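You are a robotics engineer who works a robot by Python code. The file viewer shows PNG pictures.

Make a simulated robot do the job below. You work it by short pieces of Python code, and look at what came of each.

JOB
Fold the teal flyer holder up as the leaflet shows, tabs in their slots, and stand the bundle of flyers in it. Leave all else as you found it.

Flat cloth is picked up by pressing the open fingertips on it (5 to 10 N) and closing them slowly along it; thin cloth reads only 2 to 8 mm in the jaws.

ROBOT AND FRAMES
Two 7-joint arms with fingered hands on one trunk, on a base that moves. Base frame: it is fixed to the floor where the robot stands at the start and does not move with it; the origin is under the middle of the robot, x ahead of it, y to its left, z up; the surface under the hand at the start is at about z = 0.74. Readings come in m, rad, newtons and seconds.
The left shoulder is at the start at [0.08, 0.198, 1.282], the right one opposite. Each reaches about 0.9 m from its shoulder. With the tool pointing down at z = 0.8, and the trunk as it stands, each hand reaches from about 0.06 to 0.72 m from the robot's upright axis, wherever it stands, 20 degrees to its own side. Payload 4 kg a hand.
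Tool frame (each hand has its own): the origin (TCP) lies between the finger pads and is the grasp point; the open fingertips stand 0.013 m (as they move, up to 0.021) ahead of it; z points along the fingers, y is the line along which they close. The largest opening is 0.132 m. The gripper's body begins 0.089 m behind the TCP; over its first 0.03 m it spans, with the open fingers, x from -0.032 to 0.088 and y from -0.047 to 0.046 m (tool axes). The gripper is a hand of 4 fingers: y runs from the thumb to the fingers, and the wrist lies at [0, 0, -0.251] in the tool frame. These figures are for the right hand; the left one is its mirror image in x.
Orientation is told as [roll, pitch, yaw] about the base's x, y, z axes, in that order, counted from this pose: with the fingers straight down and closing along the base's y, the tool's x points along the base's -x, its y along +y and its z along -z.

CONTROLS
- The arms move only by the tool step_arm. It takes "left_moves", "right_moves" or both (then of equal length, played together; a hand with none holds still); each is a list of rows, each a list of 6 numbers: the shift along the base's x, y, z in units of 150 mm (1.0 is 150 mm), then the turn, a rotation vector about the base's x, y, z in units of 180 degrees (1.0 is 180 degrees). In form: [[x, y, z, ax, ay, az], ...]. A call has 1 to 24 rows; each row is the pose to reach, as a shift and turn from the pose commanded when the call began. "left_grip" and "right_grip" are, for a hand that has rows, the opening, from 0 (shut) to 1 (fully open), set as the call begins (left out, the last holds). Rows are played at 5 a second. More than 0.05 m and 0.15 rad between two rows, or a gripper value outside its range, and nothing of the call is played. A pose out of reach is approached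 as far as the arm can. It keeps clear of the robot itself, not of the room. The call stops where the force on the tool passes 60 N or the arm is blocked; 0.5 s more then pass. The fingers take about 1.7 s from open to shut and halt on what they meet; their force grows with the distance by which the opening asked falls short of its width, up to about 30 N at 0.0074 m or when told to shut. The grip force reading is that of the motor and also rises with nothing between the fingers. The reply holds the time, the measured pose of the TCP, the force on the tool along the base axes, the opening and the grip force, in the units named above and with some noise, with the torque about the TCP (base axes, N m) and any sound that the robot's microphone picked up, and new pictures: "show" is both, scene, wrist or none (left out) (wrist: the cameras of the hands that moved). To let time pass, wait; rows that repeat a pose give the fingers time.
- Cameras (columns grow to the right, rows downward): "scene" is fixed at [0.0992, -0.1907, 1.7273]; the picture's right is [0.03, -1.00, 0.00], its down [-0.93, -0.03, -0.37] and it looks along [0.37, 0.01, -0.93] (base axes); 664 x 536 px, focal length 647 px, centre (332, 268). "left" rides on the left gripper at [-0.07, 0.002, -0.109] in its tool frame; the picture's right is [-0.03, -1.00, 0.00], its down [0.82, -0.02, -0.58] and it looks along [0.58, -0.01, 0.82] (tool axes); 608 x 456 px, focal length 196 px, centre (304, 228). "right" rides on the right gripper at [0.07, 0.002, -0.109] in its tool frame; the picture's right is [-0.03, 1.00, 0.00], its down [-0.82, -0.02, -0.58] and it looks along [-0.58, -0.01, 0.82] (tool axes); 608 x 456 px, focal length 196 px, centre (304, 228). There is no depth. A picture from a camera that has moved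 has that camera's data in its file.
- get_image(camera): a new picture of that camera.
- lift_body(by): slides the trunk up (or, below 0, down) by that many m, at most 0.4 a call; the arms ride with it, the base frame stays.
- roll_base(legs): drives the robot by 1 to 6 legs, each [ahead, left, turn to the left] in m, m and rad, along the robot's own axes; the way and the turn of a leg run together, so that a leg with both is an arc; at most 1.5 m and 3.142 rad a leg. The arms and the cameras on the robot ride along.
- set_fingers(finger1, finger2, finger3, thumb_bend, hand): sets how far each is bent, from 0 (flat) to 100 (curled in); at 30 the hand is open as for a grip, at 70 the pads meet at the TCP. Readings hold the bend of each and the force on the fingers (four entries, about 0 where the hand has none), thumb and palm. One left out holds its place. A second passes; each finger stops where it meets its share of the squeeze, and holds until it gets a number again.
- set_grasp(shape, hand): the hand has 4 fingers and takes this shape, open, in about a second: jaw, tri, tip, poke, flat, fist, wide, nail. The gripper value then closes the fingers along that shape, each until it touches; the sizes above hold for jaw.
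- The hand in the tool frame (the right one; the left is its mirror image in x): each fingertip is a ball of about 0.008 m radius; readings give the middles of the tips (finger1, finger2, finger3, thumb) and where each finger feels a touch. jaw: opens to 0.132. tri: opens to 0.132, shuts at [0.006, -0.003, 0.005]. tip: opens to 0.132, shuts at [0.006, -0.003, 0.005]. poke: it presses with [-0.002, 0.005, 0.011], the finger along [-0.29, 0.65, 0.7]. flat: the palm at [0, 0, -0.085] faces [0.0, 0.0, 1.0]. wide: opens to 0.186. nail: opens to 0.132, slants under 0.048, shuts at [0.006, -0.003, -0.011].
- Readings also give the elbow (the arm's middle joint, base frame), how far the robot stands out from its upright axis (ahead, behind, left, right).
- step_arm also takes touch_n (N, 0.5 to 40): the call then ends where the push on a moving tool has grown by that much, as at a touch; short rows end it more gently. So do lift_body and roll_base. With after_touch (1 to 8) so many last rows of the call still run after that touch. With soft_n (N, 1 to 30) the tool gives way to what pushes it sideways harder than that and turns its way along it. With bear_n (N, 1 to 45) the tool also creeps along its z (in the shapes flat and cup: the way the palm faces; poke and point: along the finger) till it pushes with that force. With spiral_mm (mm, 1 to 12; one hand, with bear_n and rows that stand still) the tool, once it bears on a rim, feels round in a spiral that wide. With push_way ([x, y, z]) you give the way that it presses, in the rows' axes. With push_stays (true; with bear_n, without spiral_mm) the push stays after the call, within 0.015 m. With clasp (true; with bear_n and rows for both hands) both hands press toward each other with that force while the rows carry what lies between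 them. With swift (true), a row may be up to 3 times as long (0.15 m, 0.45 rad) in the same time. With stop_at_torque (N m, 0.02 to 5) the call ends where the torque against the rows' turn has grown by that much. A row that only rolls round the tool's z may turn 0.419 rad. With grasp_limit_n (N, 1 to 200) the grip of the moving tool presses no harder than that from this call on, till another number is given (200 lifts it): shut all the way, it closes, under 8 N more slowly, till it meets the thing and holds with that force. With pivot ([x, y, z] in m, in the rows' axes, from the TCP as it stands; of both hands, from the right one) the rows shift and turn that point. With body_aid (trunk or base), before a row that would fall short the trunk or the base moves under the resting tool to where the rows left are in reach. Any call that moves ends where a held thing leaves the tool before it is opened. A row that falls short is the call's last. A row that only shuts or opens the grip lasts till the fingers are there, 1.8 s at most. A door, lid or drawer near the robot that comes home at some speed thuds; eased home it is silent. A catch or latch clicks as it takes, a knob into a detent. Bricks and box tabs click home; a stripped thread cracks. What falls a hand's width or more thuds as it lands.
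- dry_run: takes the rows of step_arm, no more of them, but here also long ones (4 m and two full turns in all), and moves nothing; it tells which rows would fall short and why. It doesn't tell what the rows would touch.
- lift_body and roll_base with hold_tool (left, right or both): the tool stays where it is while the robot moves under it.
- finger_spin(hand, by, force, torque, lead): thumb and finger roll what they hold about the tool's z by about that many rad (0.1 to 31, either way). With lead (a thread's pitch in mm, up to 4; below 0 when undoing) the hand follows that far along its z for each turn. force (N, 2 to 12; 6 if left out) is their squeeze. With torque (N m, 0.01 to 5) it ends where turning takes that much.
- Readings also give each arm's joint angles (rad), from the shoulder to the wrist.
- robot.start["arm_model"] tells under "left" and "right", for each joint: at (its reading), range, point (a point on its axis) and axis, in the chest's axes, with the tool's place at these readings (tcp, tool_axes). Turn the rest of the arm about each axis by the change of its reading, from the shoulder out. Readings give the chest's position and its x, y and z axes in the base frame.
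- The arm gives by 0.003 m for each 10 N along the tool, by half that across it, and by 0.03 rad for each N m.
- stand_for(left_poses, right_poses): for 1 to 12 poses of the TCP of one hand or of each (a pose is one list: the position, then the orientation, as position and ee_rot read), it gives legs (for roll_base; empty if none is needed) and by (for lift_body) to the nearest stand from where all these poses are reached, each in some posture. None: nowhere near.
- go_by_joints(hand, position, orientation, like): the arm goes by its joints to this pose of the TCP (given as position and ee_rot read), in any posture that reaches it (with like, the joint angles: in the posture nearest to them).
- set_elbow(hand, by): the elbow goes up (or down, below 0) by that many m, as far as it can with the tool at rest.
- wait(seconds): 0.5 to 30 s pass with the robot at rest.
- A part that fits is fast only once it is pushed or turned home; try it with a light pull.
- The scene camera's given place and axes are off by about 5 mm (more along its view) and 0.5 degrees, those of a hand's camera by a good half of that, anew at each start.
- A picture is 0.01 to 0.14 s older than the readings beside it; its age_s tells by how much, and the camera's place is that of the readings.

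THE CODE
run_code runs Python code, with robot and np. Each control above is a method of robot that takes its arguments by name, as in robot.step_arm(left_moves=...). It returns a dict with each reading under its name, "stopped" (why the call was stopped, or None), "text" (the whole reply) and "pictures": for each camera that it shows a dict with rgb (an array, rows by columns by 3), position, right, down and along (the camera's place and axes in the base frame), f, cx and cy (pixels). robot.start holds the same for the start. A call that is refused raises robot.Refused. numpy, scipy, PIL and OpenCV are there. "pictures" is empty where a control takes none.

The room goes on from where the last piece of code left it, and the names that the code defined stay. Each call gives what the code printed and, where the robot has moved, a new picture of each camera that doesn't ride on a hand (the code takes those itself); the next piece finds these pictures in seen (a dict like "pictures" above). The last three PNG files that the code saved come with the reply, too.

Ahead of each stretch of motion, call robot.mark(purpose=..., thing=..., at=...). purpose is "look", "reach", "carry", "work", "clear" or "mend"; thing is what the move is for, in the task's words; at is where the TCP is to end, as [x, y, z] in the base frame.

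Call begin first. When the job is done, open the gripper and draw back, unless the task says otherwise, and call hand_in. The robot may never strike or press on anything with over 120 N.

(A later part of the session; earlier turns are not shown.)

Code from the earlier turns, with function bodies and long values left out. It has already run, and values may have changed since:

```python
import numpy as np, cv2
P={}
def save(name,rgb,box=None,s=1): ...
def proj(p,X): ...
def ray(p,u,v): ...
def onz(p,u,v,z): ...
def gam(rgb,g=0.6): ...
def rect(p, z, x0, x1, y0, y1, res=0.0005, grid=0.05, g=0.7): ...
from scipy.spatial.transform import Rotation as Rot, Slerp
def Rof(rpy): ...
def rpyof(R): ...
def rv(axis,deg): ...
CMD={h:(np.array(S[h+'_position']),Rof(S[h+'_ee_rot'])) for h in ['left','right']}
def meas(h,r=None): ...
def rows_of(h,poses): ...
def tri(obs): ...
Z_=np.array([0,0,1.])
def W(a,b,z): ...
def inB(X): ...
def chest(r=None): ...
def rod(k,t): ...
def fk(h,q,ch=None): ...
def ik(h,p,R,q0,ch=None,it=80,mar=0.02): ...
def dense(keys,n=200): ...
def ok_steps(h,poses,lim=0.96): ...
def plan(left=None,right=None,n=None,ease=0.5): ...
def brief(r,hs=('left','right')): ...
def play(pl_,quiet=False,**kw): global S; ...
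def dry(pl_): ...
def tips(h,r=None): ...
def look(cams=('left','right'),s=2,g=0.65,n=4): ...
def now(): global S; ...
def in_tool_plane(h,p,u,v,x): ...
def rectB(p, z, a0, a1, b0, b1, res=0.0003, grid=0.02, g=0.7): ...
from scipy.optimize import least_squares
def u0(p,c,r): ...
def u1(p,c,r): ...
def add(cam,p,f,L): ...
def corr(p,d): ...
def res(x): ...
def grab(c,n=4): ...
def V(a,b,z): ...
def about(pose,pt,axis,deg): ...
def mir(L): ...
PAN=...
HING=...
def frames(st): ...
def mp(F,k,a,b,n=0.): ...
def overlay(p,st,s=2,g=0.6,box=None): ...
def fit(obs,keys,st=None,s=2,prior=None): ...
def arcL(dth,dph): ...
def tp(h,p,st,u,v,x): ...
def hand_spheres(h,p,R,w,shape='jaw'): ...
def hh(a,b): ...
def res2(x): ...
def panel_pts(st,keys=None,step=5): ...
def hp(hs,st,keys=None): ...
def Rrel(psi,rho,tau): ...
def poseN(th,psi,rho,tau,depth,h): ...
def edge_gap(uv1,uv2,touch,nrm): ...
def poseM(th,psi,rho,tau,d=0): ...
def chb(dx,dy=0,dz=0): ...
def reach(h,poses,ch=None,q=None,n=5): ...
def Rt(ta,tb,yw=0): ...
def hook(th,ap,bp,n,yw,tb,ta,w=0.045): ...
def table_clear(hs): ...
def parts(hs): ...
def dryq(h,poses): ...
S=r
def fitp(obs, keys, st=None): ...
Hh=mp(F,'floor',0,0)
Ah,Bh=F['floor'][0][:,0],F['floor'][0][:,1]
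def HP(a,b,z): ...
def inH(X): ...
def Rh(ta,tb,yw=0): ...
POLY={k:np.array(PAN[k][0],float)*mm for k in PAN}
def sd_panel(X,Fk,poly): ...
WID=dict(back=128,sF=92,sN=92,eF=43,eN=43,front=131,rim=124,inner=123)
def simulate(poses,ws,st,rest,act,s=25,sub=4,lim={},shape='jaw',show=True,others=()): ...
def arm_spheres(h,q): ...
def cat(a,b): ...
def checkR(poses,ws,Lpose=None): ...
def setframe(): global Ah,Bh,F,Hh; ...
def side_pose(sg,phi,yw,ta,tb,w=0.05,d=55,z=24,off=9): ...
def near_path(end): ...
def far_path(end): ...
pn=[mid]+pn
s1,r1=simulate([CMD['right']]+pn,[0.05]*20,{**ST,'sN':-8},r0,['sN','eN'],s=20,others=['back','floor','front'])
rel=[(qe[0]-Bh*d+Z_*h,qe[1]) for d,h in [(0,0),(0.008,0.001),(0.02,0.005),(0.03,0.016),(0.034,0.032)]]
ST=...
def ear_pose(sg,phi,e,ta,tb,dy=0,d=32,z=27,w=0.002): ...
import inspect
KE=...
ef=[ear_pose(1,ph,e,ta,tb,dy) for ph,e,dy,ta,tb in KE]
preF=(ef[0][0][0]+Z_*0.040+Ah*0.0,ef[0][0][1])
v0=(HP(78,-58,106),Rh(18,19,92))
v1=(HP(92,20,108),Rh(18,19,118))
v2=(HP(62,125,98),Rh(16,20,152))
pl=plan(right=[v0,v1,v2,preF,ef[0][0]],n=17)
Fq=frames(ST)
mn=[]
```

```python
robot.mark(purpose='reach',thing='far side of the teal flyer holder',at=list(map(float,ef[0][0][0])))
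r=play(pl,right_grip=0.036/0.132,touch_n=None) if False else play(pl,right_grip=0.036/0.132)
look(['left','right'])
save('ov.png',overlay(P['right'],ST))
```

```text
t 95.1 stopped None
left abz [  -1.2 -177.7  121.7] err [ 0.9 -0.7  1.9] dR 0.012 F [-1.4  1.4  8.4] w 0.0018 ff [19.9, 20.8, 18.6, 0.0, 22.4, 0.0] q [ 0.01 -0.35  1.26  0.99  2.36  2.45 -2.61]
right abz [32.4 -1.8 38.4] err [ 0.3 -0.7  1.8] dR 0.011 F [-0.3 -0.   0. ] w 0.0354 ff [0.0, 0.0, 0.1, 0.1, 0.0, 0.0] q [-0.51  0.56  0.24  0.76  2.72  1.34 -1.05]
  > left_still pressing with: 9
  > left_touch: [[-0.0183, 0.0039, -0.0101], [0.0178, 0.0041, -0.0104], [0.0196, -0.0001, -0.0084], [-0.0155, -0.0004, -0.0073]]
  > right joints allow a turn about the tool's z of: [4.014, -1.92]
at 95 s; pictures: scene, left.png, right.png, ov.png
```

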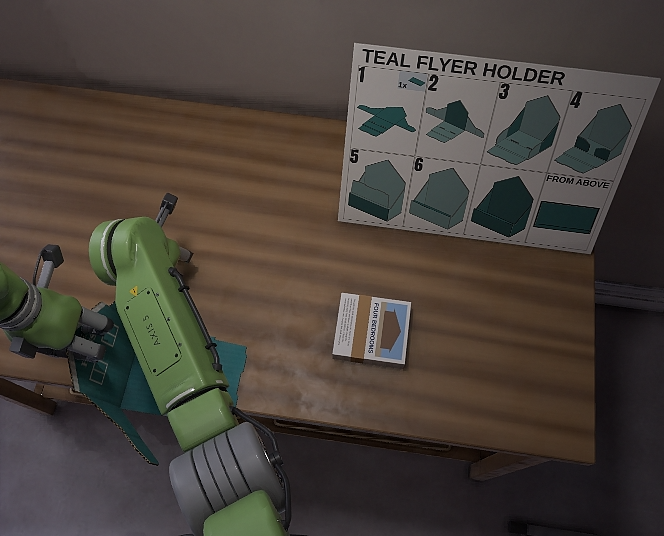

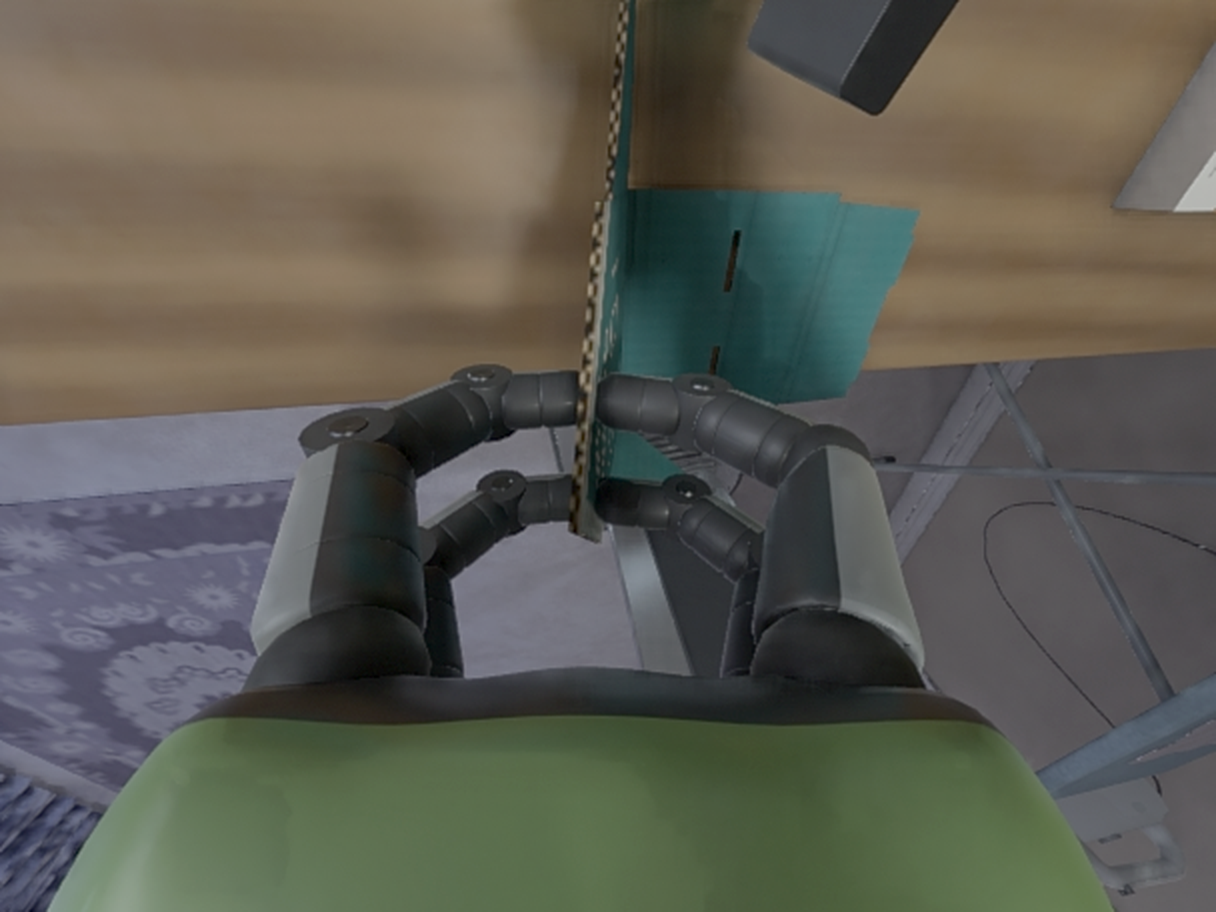

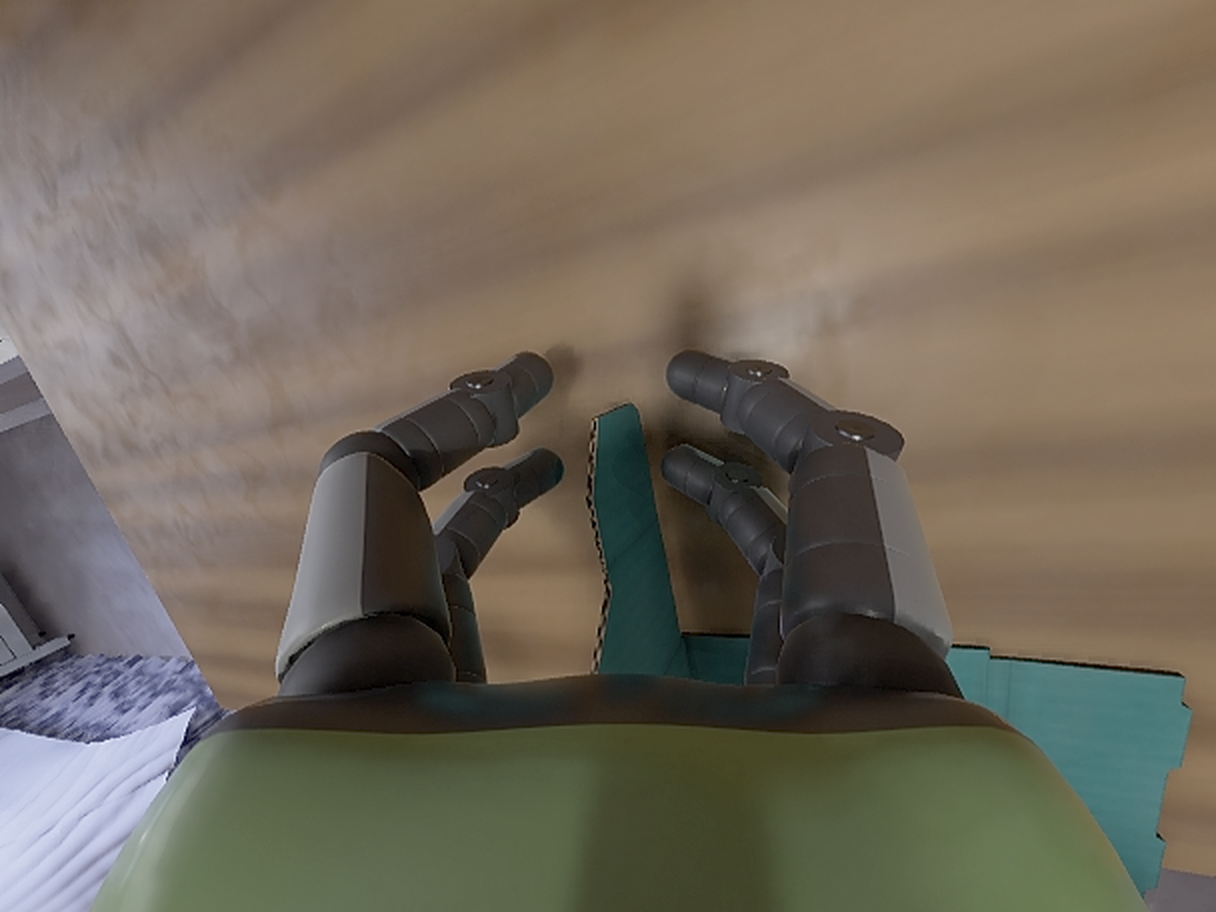

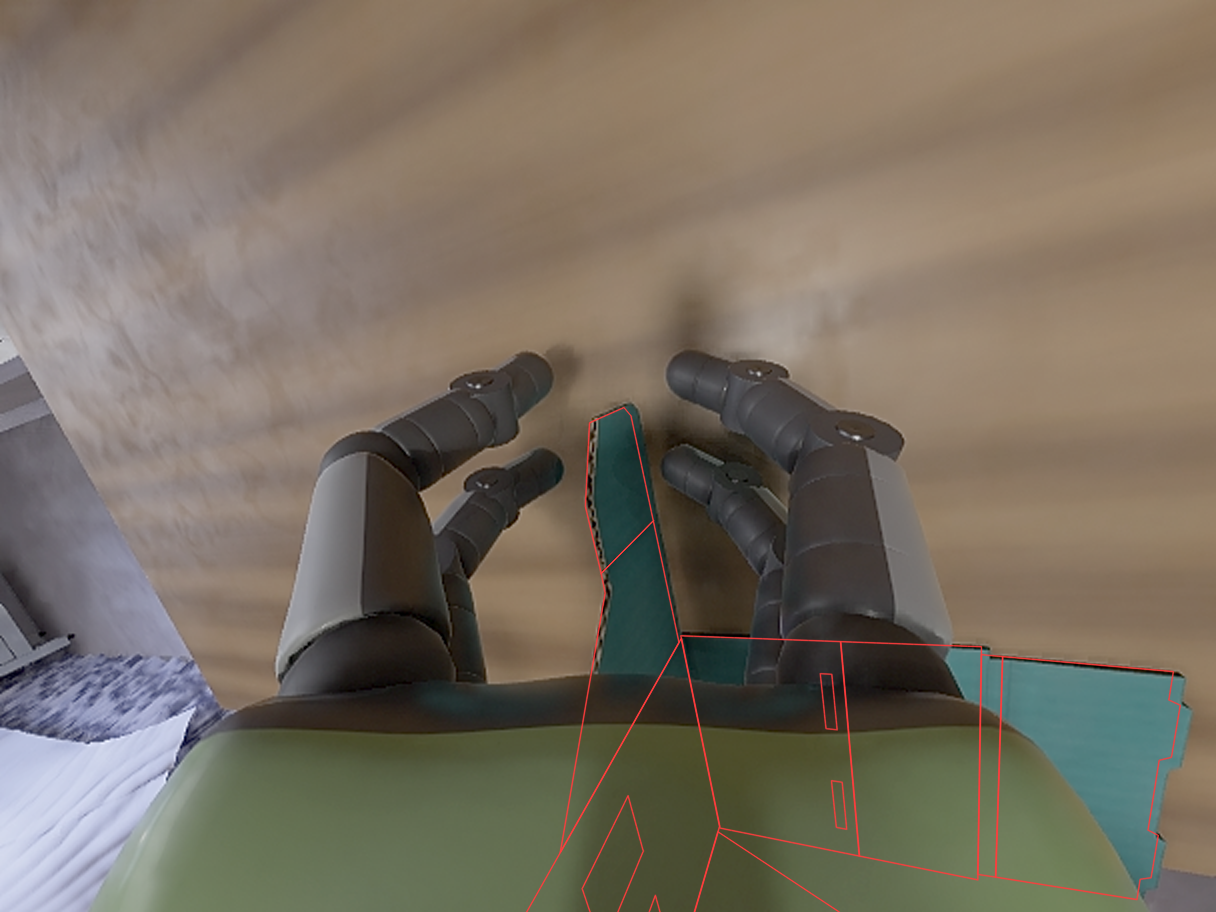

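```python
P['scene']=grab('scene',4)
ims=[]
for sN in (55,65,78):
    ims.append(overlay(P['scene'],{**ST,'sN':sN},s=4,box=(50,320,200,480)))
save('ov.png',np.hstack(ims))
print(PAN['eN'],PAN['sN'])
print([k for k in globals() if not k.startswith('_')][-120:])
```

```text
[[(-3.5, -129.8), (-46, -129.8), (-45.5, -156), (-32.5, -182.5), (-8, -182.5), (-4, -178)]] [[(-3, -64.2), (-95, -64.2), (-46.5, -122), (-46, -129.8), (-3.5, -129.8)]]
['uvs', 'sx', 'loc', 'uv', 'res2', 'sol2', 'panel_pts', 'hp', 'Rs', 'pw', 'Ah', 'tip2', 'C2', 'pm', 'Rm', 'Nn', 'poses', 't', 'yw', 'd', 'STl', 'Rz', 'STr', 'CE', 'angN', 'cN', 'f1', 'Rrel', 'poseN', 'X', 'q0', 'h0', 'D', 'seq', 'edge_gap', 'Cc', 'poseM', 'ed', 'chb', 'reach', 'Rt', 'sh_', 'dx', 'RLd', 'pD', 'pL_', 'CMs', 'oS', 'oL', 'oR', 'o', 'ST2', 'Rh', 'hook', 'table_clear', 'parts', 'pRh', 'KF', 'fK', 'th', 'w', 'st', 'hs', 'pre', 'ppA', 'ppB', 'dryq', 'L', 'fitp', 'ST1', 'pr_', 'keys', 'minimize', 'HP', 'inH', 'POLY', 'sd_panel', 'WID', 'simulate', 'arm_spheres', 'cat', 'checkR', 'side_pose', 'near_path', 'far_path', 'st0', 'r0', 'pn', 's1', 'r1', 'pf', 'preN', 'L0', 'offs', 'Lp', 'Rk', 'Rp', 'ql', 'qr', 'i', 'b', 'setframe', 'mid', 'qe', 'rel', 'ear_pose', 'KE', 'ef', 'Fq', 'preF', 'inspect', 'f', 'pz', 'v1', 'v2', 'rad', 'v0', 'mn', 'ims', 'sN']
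at 95 s; pictures: ov.png
```

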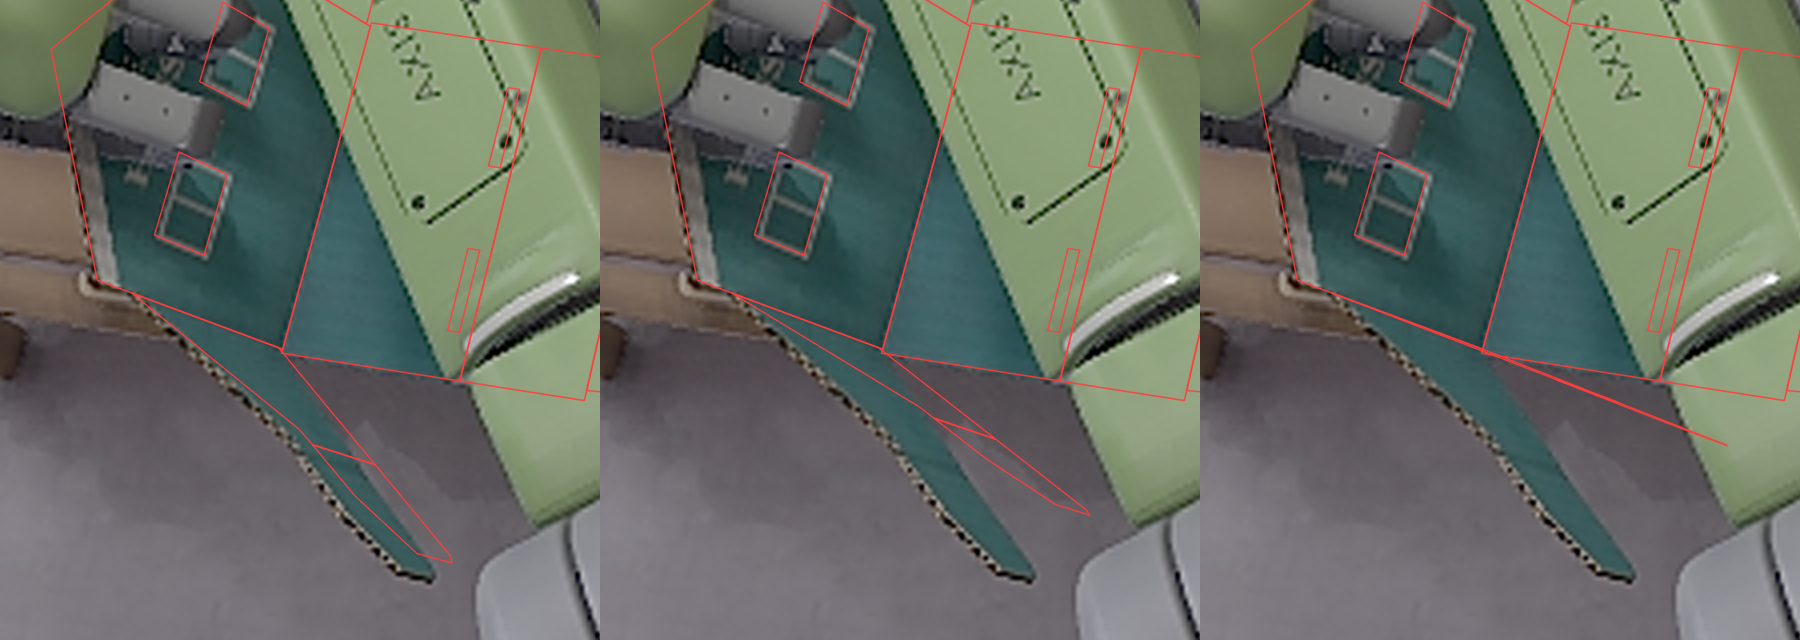

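```python
print(WID); print(HING); print(s1,r1)
print([inH(p[0]) for p in pn] if isinstance(pn,list) else pn)
print(rel)
print(robot.start.keys())
```

```text
{'back': 128, 'sF': 92, 'sN': 92, 'eF': 43, 'eN': 43, 'front': 131, 'rim': 124, 'inner': 123}
{'back': ('floor', (0, 0), (0, 1, 0)), 'sF': ('back', (0, 64.2), (1, 0, 0)), 'sN': ('back', (0, -64.2), (-1, 0, 0)), 'eF': ('sF', (0, 129.8), (1, 0, 0)), 'eN': ('sN', (0, -129.8), (-1, 0, 0)), 'front': ('floor', (69.2, 0), (0, -1, 0)), 'rim': ('front', (117.3, 0), (0, -1, 0)), 'inner': ('rim', (123.8, 0), (0, -1, 0))}
{'da': 26.411199357642424, 'db': -179.82390341846695, 'dz': 0.0, 'dyaw': -1.7596228561134861, 'pitch': 0, 'roll': 0.0, 'back': 76.39441869203618, 'sF': 0.0, 'sN': 109.9808524917705, 'eF': 0.0, 'eN': -0.0014221020989194165, 'front': 0.0, 'rim': 0.0, 'inner': 0.0} {'back': 0.0, 'sF': 0.0, 'sN': 89.9808524917705, 'eF': 0.0, 'eN': 0.0, 'front': 0.0, 'rim': 0.0, 'inner': 0.0}
[array([ -12.4, -125.7,   41.4]), array([  -0.3, -125.2,   18.7]), array([  15.5, -124.2,   23.1]), array([  31. , -119.4,   27.8]), array([  45.1, -110.9,   32.5]), array([ 57. , -99.1,  36.9]), array([ 65.4, -85.8,  40.7]), array([ 70.1, -72.6,  43.7]), array([ 72.2, -58.6,  46.3]), array([ 71.6, -44.2,  48.2]), array([ 67.3, -27.8,  49.6])]
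[(array([0.2864, 0.0695, 0.7896]), array([[-0.1678, -0.9172,  0.3613],
       [-0.9288,  0.2699,  0.2538],
       [-0.3304, -0.293 , -0.8972]])), (array([0.2785, 0.0706, 0.7906]), array([[-0.1678, -0.9172,  0.3613],
       [-0.9288,  0.2699,  0.2538],
       [-0.3304, -0.293 , -0.8972]])), (array([0.2666, 0.0721, 0.7946]), array([[-0.1678, -0.9172,  0.3613],
       [-0.9288,  0.2699,  0.2538],
       [-0.3304, -0.293 , -0.8972]])), (array([0.2566, 0.0734, 0.8056]), array([[-0.1678, -0.9172,  0.3613],
       [-0.9288,  0.2699,  0.2538],
       [-0.3304, -0.293 , -0.8972]])), (array([0.2527, 0.0739, 0.8216]), array([[-0.1678, -0.9172,  0.3613],
       [-0.9288,  0.2699,  0.2538],
       [-0.3304, -0.293 , -0.8972]]))]
dict_keys(['stopped', 'text', 'time', 'left_position', 'left_ee_rot', 'left_contact_force', 'left_torque', 'left_gripper_width', 'left_finger_force', 'left_shape', 'left_bend', 'left_finger forces', 'left_fingertips', 'left_joint angles', 'left_elbow', 'right_position', 'right_ee_rot', 'right_contact_force', 'right_torque', 'right_gripper_width', 'right_finger_force', 'right_shape', 'right_bend', 'right_finger forces', 'right_fingertips', 'right_joint angles', 'right_elbow', 'trunk travel left (down, up)', 'robot x, y, heading', 'stands out', 'chest position', 'chest axes', 'pictures', 'arm_model'])
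at 95 s; pictures: none, as the robot has not moved
```

```python
ST['sN']=51.
def push_pose(sg,phi,e,ta,tb,yaw,w,d=25,z=27,px=-0.018,py=None,off=9):
    k='eF' if sg>0 else 'eN'; st={**ST,('sF' if sg>0 else 'sN'):phi,k:e}
    X=mp(frames(st),k,-z,sg*(129.8+d),-off); R=Rh(ta,tb,yaw)
    py=-sg if py is None else py
    return (X-R@np.array([px,py*(w/2+0.008),0.005]),R)
KS=[(0,0,13,20,166,0.034,31),(10,6,13,20,156,0.028,30),(28,15,12,20,135,0.02,28),(55,30,11,20,102,0.014,26),(85,33,11,20,72,0.014,25),(115,33,13,21,44,0.014,25),(140,33,18,22,22,0.014,25),(158,33,24,22,8,0.014,25)]
sp=[push_pose(1,ph,e,ta,tb,yw,w,d) for ph,e,ta,tb,yw,w,d in KS]; ws=[k[5] for k in KS]
checkR(sp,ws)
for s in (59,30):
    print(simulate([CMD['right']]+sp,[0.036]+ws,ST,{'sF':0,'eF':0},['sF','eF'],s=s,others=('back','sN','floor'))[1])
```

```text
(clear,q5,q7,err) [(32, 2.73, -1.0, 0), (41, 2.72, -0.9, 0), (41, 2.67, -0.6, 0), (42, 2.6, -0.1, 0), (47, 2.54, 0.5, 0), (41, 2.51, 1.1, 0), (30, 2.55, 1.6, 0), (26, 2.65, 2.0, 0)]
1 [ 14.1 169.8  26.5] {'sF': 1, 'eF': 0} {'sF': (16, 22), 'eF': (0, 24), 'back': (52, 56), 'sN': (171, 63), 'floor': (65, 7)} low 0
2 [ 31.9 165.5  30.7] {'sF': 11, 'eF': 8} {'sF': (18, 22), 'eF': (1, 24), 'back': (64, 56), 'sN': (174, 64), 'floor': (59, 8)} low 5
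3 [ 60.6 147.   37.6] {'sF': 2, 'eF': 3} {'sF': (36, 24), 'eF': (30, 23), 'back': (77, 11), 'sN': (166, 58), 'floor': (45, 9)} low 15
4 [ 89.6 101.1  44.6] {'sF': 0, 'eF': 0} {'sF': (70, 27), 'eF': (72, 27), 'back': (74, 13), 'sN': (137, 5), 'floor': (32, 13)} low 23
5 [93.2 45.8 46.5] {'sF': 0, 'eF': 0} {'sF': (74, 13), 'eF': (103, 27), 'back': (69, 9), 'sN': (94, 5), 'floor': (33, 13)} low 23
6 [71.3 -3.6 44. ] {'sF': 0, 'eF': 0} {'sF': (77, 13), 'eF': (127, 27), 'back': (44, 9), 'sN': (43, 33), 'floor': (21, 41)} low 21
7 [ 37.2 -32.3  39.8] {'sF': 0, 'eF': 0} {'sF': (80, 13), 'eF': (141, 27), 'back': (15, 9), 'sN': (2, 33), 'floor': (15, 55)} low 15
8 [  8.1 -43.2  36.9] {'sF': 0, 'eF': 0} {'sF': (82, 13), 'eF': (146, 27), 'back': (-10, 39), 'sN': (-10, 39), 'floor': (10, 55)} low 10
{'sF': 0.0, 'eF': 0.0}
1 [ 14.1 169.8  26.5] {'sF': 1, 'eF': 0} {'sF': (16, 22), 'eF': (0, 24), 'back': (52, 56), 'sN': (171, 63), 'floor': (65, 7)} low 0
2 [ 31.9 165.5  30.7] {'sF': 11, 'eF': 9} {'sF': (18, 22), 'eF': (1, 24), 'back': (64, 56), 'sN': (174, 64), 'floor': (59, 8)} low 5
3 [ 60.6 147.   37.6] {'sF': 0, 'eF': 0} {'sF': (38, 24), 'eF': (33, 23), 'back': (77, 11), 'sN': (166, 58), 'floor': (45, 9)} low 15
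4 [ 89.6 101.1  44.6] {'sF': 0, 'eF': 0} {'sF': (70, 27), 'eF': (72, 27), 'back': (74, 13), 'sN': (137, 5), 'floor': (32, 13)} low 23
5 [93.2 45.8 46.5] {'sF': 0, 'eF': 0} {'sF': (74, 13), 'eF': (103, 27), 'back': (69, 9), 'sN': (94, 5), 'floor': (33, 13)} low 23
6 [71.3 -3.6 44. ] {'sF': 0, 'eF': 0} {'sF': (77, 13), 'eF': (127, 27), 'back': (44, 9), 'sN': (43, 33), 'floor': (21, 41)} low 21
7 [ 37.2 -32.3  39.8] {'sF': 0, 'eF': 0} {'sF': (80, 13), 'eF': (141, 27), 'back': (15, 9), 'sN': (2, 33), 'floor': (15, 55)} low 15
8 [  8.1 -43.2  36.9] {'sF': 0, 'eF': 0} {'sF': (82, 13), 'eF': (146, 27), 'back': (-10, 39), 'sN': (-10, 39), 'floor': (10, 55)} low 10
{'sF': 0.0, 'eF': 0.0}
at 95 s; pictures: none, as the robot has not moved
```

```python
src=inspect.getsource(simulate).replace("(v-9,v+9)","(v-3.5,v+3.5)").replace("/0.003))","/0.0015))")
exec(src)
KS=[(6,2,13,20,163,0.028,29,34),(16,8,13,20,153,0.022,24,32),(34,12,12,20,135,0.014,16,29),(58,10,11,20,112,0.012,8,27),(86,6,11,20,88,0.012,4,27),(114,5,13,21,61,0.012,4,27),(138,5,17,22,38,0.012,4,27),(154,5,21,22,24,0.012,4,27)]
sp=[push_pose(1,ph,e,ta,tb,yw,w,d,z) for ph,e,ta,tb,yw,w,d,z in KS]; ws=[k[5] for k in KS]
checkR(sp,ws)
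for s in (59,):
    print(simulate([CMD['right']]+sp,[0.036]+ws,ST,{'sF':0,'eF':0},['sF','eF'],s=s,others=('back','sN','floor'))[1])
```

```text
(clear,q5,q7,err) [(37, 2.72, -1.0, 0), (37, 2.7, -0.9, 0), (31, 2.66, -0.6, 0), (26, 2.6, -0.2, 0), (26, 2.55, 0.2, 0), (29, 2.54, 0.8, 0), (24, 2.58, 1.3, 0), (18, 2.63, 1.6, 0)]
1 [ 20.5 167.8  36.5] {'sF': 6, 'eF': 4} {'sF': (18, 24), 'eF': (0, 25), 'back': (57, 56), 'sN': (174, 63), 'floor': (67, 8)} low 11
2 [ 36.6 158.1  38.3] {'sF': 15, 'eF': 15} {'sF': (14, 24), 'eF': (1, 25), 'back': (65, 56), 'sN': (170, 58), 'floor': (57, 9)} low 14
3 [ 56.8 136.5  40.3] {'sF': 33, 'eF': 16} {'sF': (9, 27), 'eF': (0, 24), 'back': (68, 12), 'sN': (156, 58), 'floor': (41, 9)} low 19
4 [ 72.5 102.7  40.9] {'sF': 58, 'eF': 14} {'sF': (3, 27), 'eF': (0, 27), 'back': (60, 13), 'sN': (131, 5), 'floor': (28, 12)} low 20
5 [77.4 62.2 41.6] {'sF': 86, 'eF': 7} {'sF': (1, 27), 'eF': (0, 27), 'back': (56, 13), 'sN': (97, 5), 'floor': (26, 13)} low 19
6 [66.4 22.1 39.9] {'sF': 114, 'eF': 10} {'sF': (1, 27), 'eF': (0, 27), 'back': (40, 9), 'sN': (61, 5), 'floor': (16, 41)} low 16
7 [43.5 -5.3 37.2] {'sF': 137, 'eF': 16} {'sF': (0, 27), 'eF': (0, 27), 'back': (18, 9), 'sN': (24, 33), 'floor': (14, 55)} low 15
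8 [ 23.8 -17.7  35.6] {'sF': 153, 'eF': 18} {'sF': (0, 27), 'eF': (0, 27), 'back': (2, 9), 'sN': (4, 33), 'floor': (10, 55)} low 11
{'sF': 94.39040989717824, 'eF': 0.0}
at 95 s; pictures: none, as the robot has not moved
```

```python
robot.mark(purpose='work',thing='far side of the teal flyer holder',at=list(map(float,sp[-1][0])))
pl=plan(right=sp,n=22,ease=0.4); print(len(pl['right']))
r=play(pl,right_grip=0.012/0.132)
look(['left','right'])
save('ov.png',overlay(P['left'],{**ST,'sF':153,'eF':18}))
```

```text
22
t 97.9 stopped stopped in row 12 (right hand): the held thing left the tool; the commanded pose is now the measured one
left abz [  -3.3 -178.6  122.4] err [-1.2 -1.6  2.6] dR 0.008 F [-1.9 -4.   7.8] w 0.0018 ff [19.6, 20.5, 19.5, 0.0, 20.0, 0.0] q [ 0.01 -0.35  1.26  0.99  2.35  2.46 -2.62]
right abz [108.6 -97.8  42.9] err [0. 0. 0.] dR 0.000 F [0.8 1.5 0.2] w 0.0121 ff [0.0, 0.0, 1.4, 0.1, 0.0, 0.0] q [-0.52  0.04  0.45  1.3   2.56  1.68  0.  ]
  > left_still pressing with: 9
  > left_touch: [[-0.0194, 0.0031, -0.0082], [0.0181, 0.0028, -0.0077], [0.0202, -0.0005, -0.0093], [-0.0225, -0.0001, -0.0076]]
  > right_touch: [-, -, [-0.0222, -0.0112, 0.004], -]
  > right joints allow a turn about the tool's z of: [2.967, -2.967]
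  > stopped in row 12 (right hand): the held thing left the tool; the commanded pose is now the measured one
at 98 s; pictures: scene, left.png, right.png, ov.png
```

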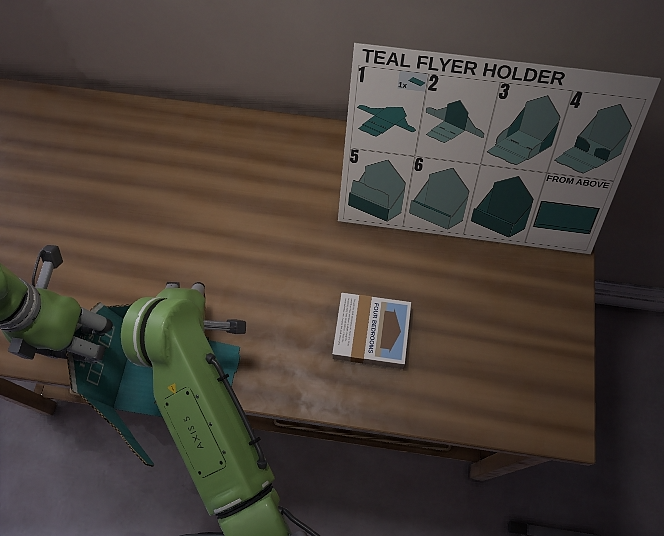

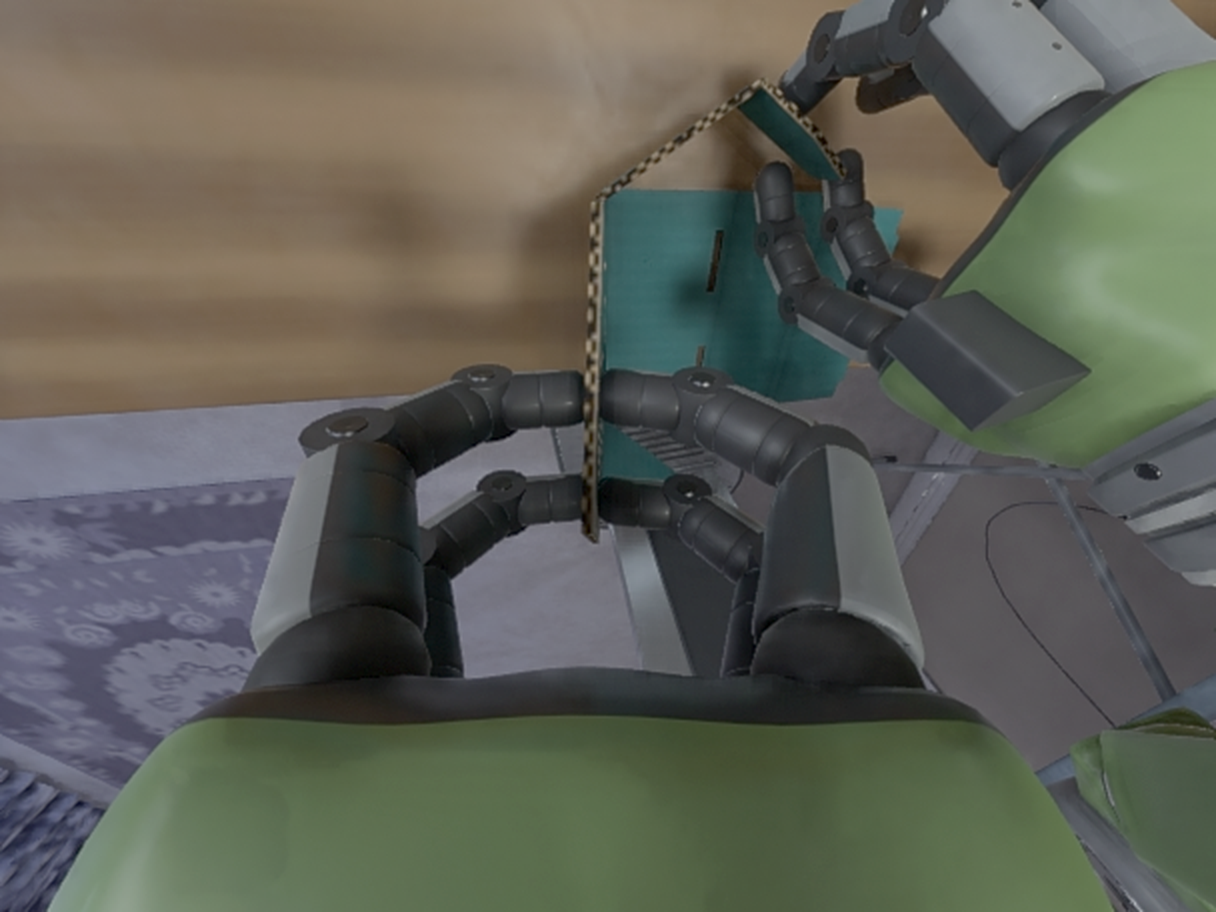

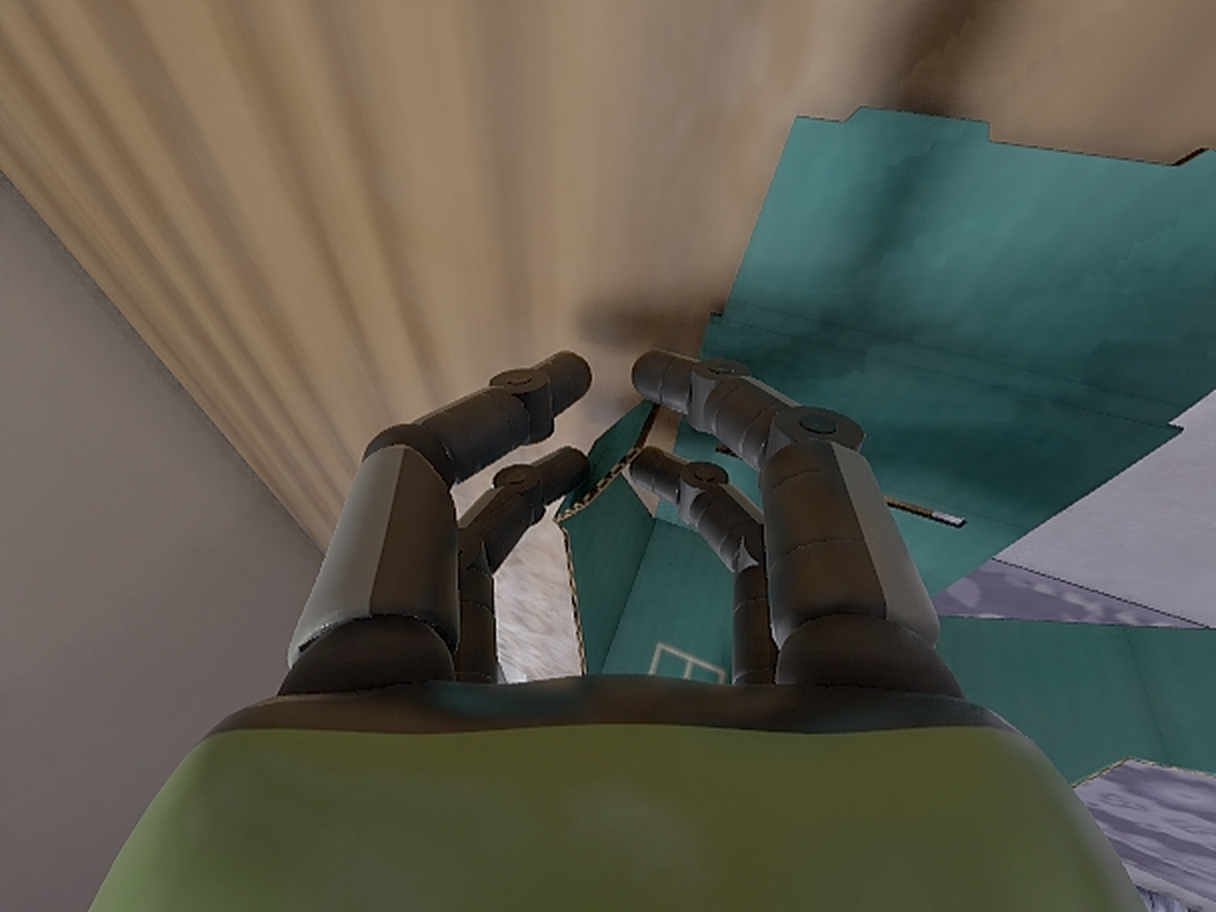

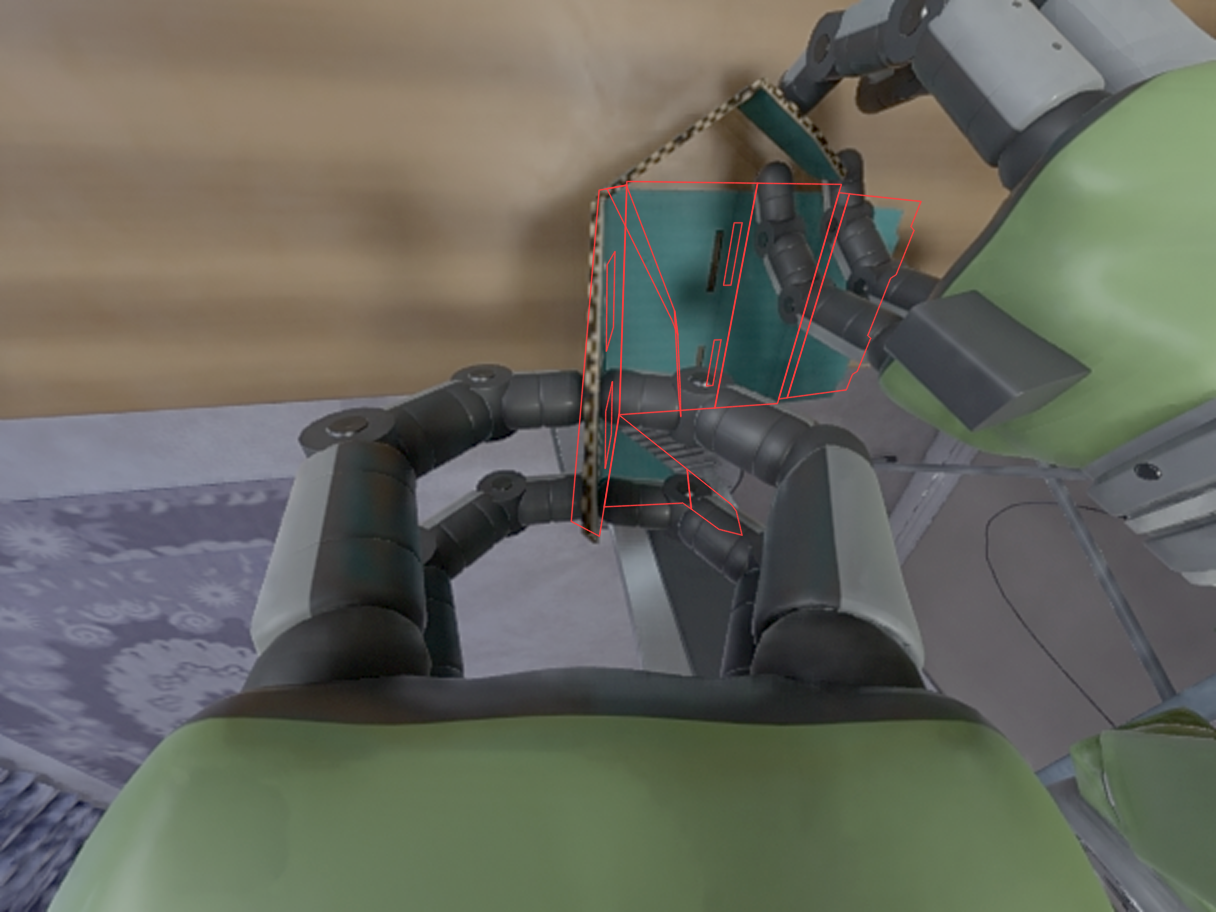

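```python
obs=[('left','sF',-46,129.8,760,80),('left','sF',-3.5,129.8,738,103),('left','eF',-8,182.5,838,183),('left','floor',62.3,48,719,231),('left','floor',62.3,16,711,291),('left','floor',62.3,-16,701,347),('left','inner',170,58.3,902,211),('left','back',-114,64.2,598,198),
('right','sF',-46,129.8,558,519),('right','floor',0,65.7,655,516),('right','front',117.3,65.7,710,313),('right','front',117.3,-65.7,1183,428),('right','inner',170,58.3,797,116)]
ST=fit(obs,['da','db','dyaw','back','sF','eF','roll'],{**ST,'sF':45,'eF':70})
P['scene']=grab('scene',4)
save('ovl.png',overlay(P['left'],ST,s=3,box=(250,20,500,290))); save('ovr.png',overlay(P['right'],ST)); save('ovs.png',overlay(P['scene'],ST,s=4,box=(50,280,260,480)))
print(S['text'])
```

```text
{'da': 18.7, 'db': -179.4, 'dyaw': -1.6, 'back': 79.5, 'sF': 59.8, 'eF': 62.0, 'roll': -0.2} res [ 3.6  0.5 -0.6 -0.8 -7.7 -1.2  0.5 -1.8 -0.4 -0.5  0.5 -1.8  0.6 -2.1 -0.2 -0.6  2.1  1.3  1.6 -0.1  2.1  0.7  0.1 -0.9  1.6  0.6]
time: 97.9
left_position: [0.3245, 0.1651, 0.8624]
left_ee_rot: [-0.158, -0.005, -0.132]
left_contact_force: [-3.8, 2.3, 7.8]
left_still pressing with: 9
left_torque: [0.05, -0.12, 0.01]
left_gripper_width: 0.0018
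left_finger_force: 25.8
left_shape: nail
left_bend: [75.0, 75.0, 77.0, 87.0]
left_finger forces: [19.6, 20.5, 19.5, 0.0, 20.0, 0.0]
left_fingertips: [[-0.0192, 0.0092, -0.0139], [0.0182, 0.0094, -0.0132], [0.0183, -0.0067, -0.0136], [-0.0186, -0.0055, -0.0135]]
left_touch: [[-0.0194, 0.0031, -0.0082], [0.0181, 0.0028, -0.0077], [0.0202, -0.0005, -0.0093], [-0.0225, -0.0001, -0.0076]]
left_joint angles: [0.01, -0.354, 1.265, 0.986, 2.353, 2.461, -2.618]
left_elbow: [0.0298, 0.1991, 1.0455]
right_position: [0.3939, 0.0458, 0.7829]
right_ee_rot: [-0.381, -0.128, 1.602]
right_contact_force: [1.4, -0.9, 0.2]
right_torque: [0.02, 0.0, 0.0]
right_gripper_width: 0.0121
right_finger_force: 0.1
right_shape: jaw
right_bend: [66.0, 66.0, 65.0, 66.0]
right_finger forces: [0.0, 0.0, 1.4, 0.1, 0.0, 0.0]
right_fingertips: [[0.0177, 0.0142, 0.0053], [-0.0182, 0.0134, 0.0051], [-0.018, -0.0159, 0.0058], [0.0193, -0.0141, 0.0058]]
right_touch: [-, -, [-0.0222, -0.0112, 0.004], -]
right_joint angles: [-0.517, 0.045, 0.454, 1.297, 2.56, 1.681, 0.002]
right_elbow: [0.0348, -0.1418, 0.9801]
right joints allow a turn about the tool's z of: [2.967, -2.967]
trunk travel left (down, up): [-0.689, 0.151]
robot x, y, heading: [-0.1488, 0.0036, 0.0]
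stands out: [0.583, 0.275, 0.275, 0.29]
chest position: [-0.1476, 0.0001, 1.2799]
chest axes: [[1.0, 0.0016, -0.0009], [-0.0016, 1.0, -0.0004], [0.0009, 0.0004, 1.0]]
stopped in row 12 (right hand): the held thing left the tool; the commanded pose is now the measured one
at 98 s; pictures: ovl.png, ovr.png, ovs.png
```

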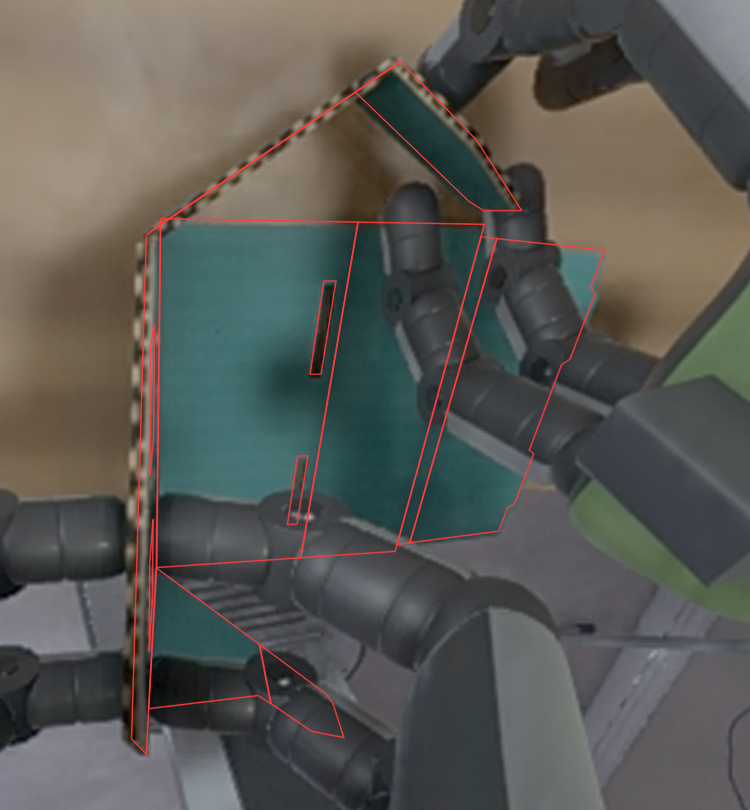

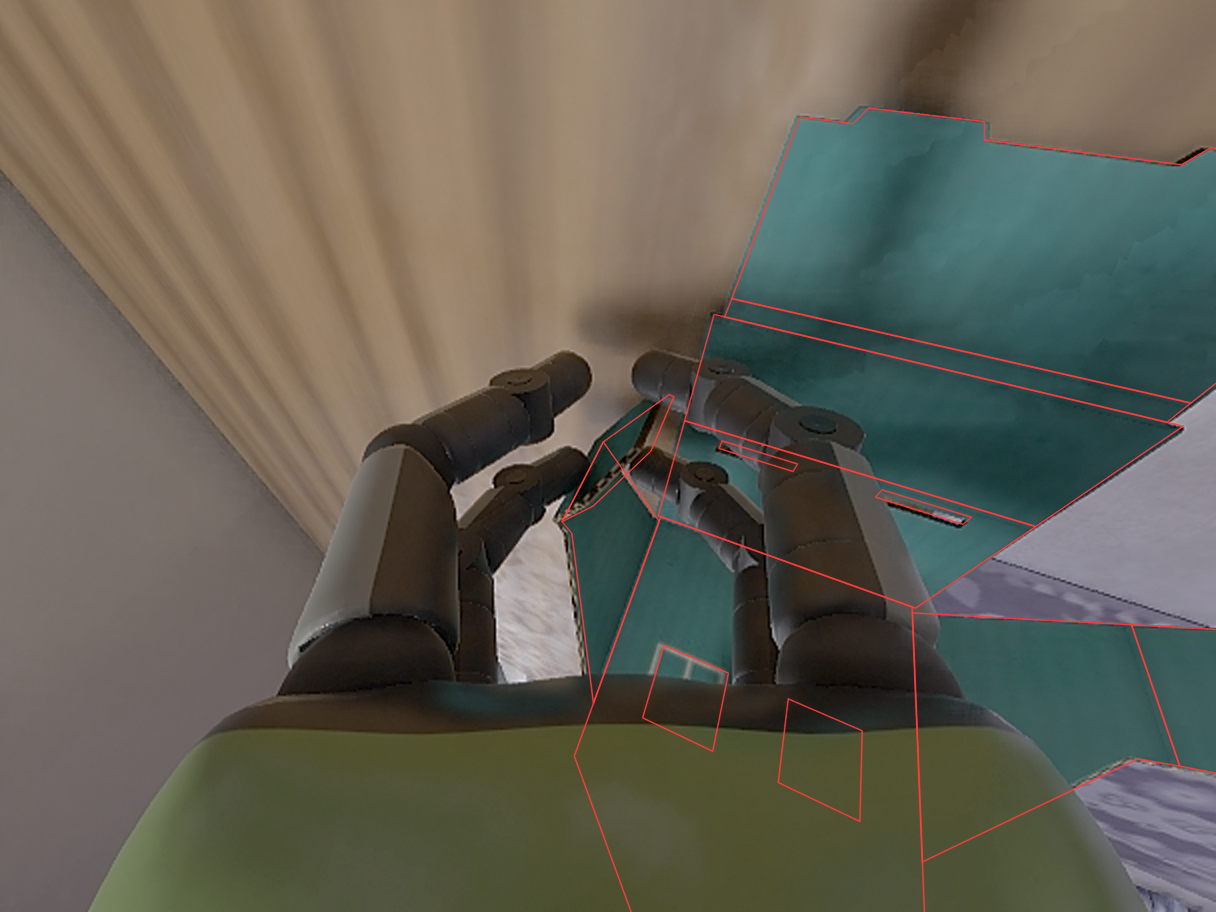

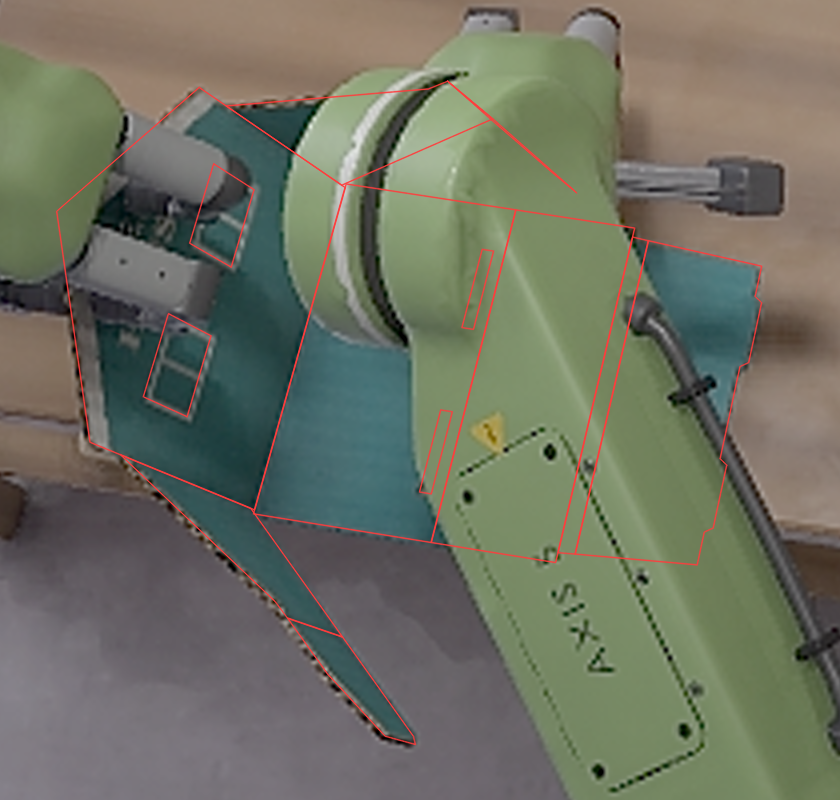

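```python
ST['roll']=0.; ST['eF']=65.; ST['sF']=59.; setframe(); Fq=frames(ST)
p,R=meas('right'); ball=p+R@np.array(S['right_fingertips'][2]); Re,te=Fq['eF']; print('ball in ear frame',np.round((ball-te)@Re*1000,1), 'd=',((ball-te)@Re*1000)[1]-129.8)
print(inH(p), inH(meas('left')[0]))
def hand_angles(R):
    so=least_squares(lambda x:Rot.from_matrix(Rh(*x).T@R).as_rotvec(),[10,20,90]); return np.round(so.x,1)
print(hand_angles(R))
KS=[(76,52,11,20,78,0.012,21,28),(96,42,11,20,56,0.012,21,28),(116,38,13,21,33,0.012,21,28),(132,36,16,22,16,0.012,21,28),(145,35,19,22,4,0.012,21,28)]
sp=[push_pose(1,ph,e,ta,tb,yw,w,d,z) for ph,e,ta,tb,yw,w,d,z in KS]; ws=[k[5] for k in KS]
checkR(sp,ws)
for (p,R),k in zip(sp,KS):
    X,rad=hand_spheres('right',p,R,k[5]); Fq=frames({**ST,'sF':k[0],'eF':k[1]})
    cl={n:sd_panel(X,Fq[n],POLY[n])-rad for n in ('back','sF','eF','sN','eN','floor')}
    print(inH(p),{n:(round(c.min()*1000),int(c.argmin())) for n,c in cl.items()},'inner',round(cl['eF'][:14].min()*1000),'2nd',round(cl['eF'][28:56].min()*1000))
```

```text
ball in ear frame [-31.9 144.8 -10.1] d= 15.001794358972205
[87.5 84.1 42.9] [-22.    0.1 122.4]
[10.8 20.4 99.6]
(clear,q5,q7,err) [(35, 2.55, 0.4, 0), (38, 2.51, 0.8, 0), (28, 2.5, 1.3, 0), (20, 2.52, 1.7, 0), (14, 2.56, 2.0, 0)]
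[93.4 56.1 40. ] {'back': (67, 9), 'sF': (14, 27), 'eF': (-2, 41), 'sN': (98, 5), 'eN': (107, 5), 'floor': (26, 13)} inner 8 2nd -2
[85.9 25.7 40. ] {'back': (54, 9), 'sF': (14, 27), 'eF': (0, 27), 'sN': (73, 5), 'eN': (75, 33), 'floor': (25, 41)} inner 10 2nd 4
[67.2 -2.5 39.3] {'back': (36, 9), 'sF': (14, 27), 'eF': (0, 55), 'sN': (37, 33), 'eN': (44, 33), 'floor': (17, 41)} inner 10 2nd 0
[ 46.7 -19.9  38.9] {'back': (20, 9), 'sF': (14, 27), 'eF': (-4, 55), 'sN': (12, 33), 'eN': (35, 72), 'floor': (15, 55)} inner 8 2nd -4
[ 28.  -30.   38.7] {'back': (2, 37), 'sF': (14, 27), 'eF': (-4, 55), 'sN': (-3, 33), 'eN': (34, 72), 'floor': (13, 55)} inner 7 2nd -4
at 98 s; pictures: none, as the robot has not moved
```

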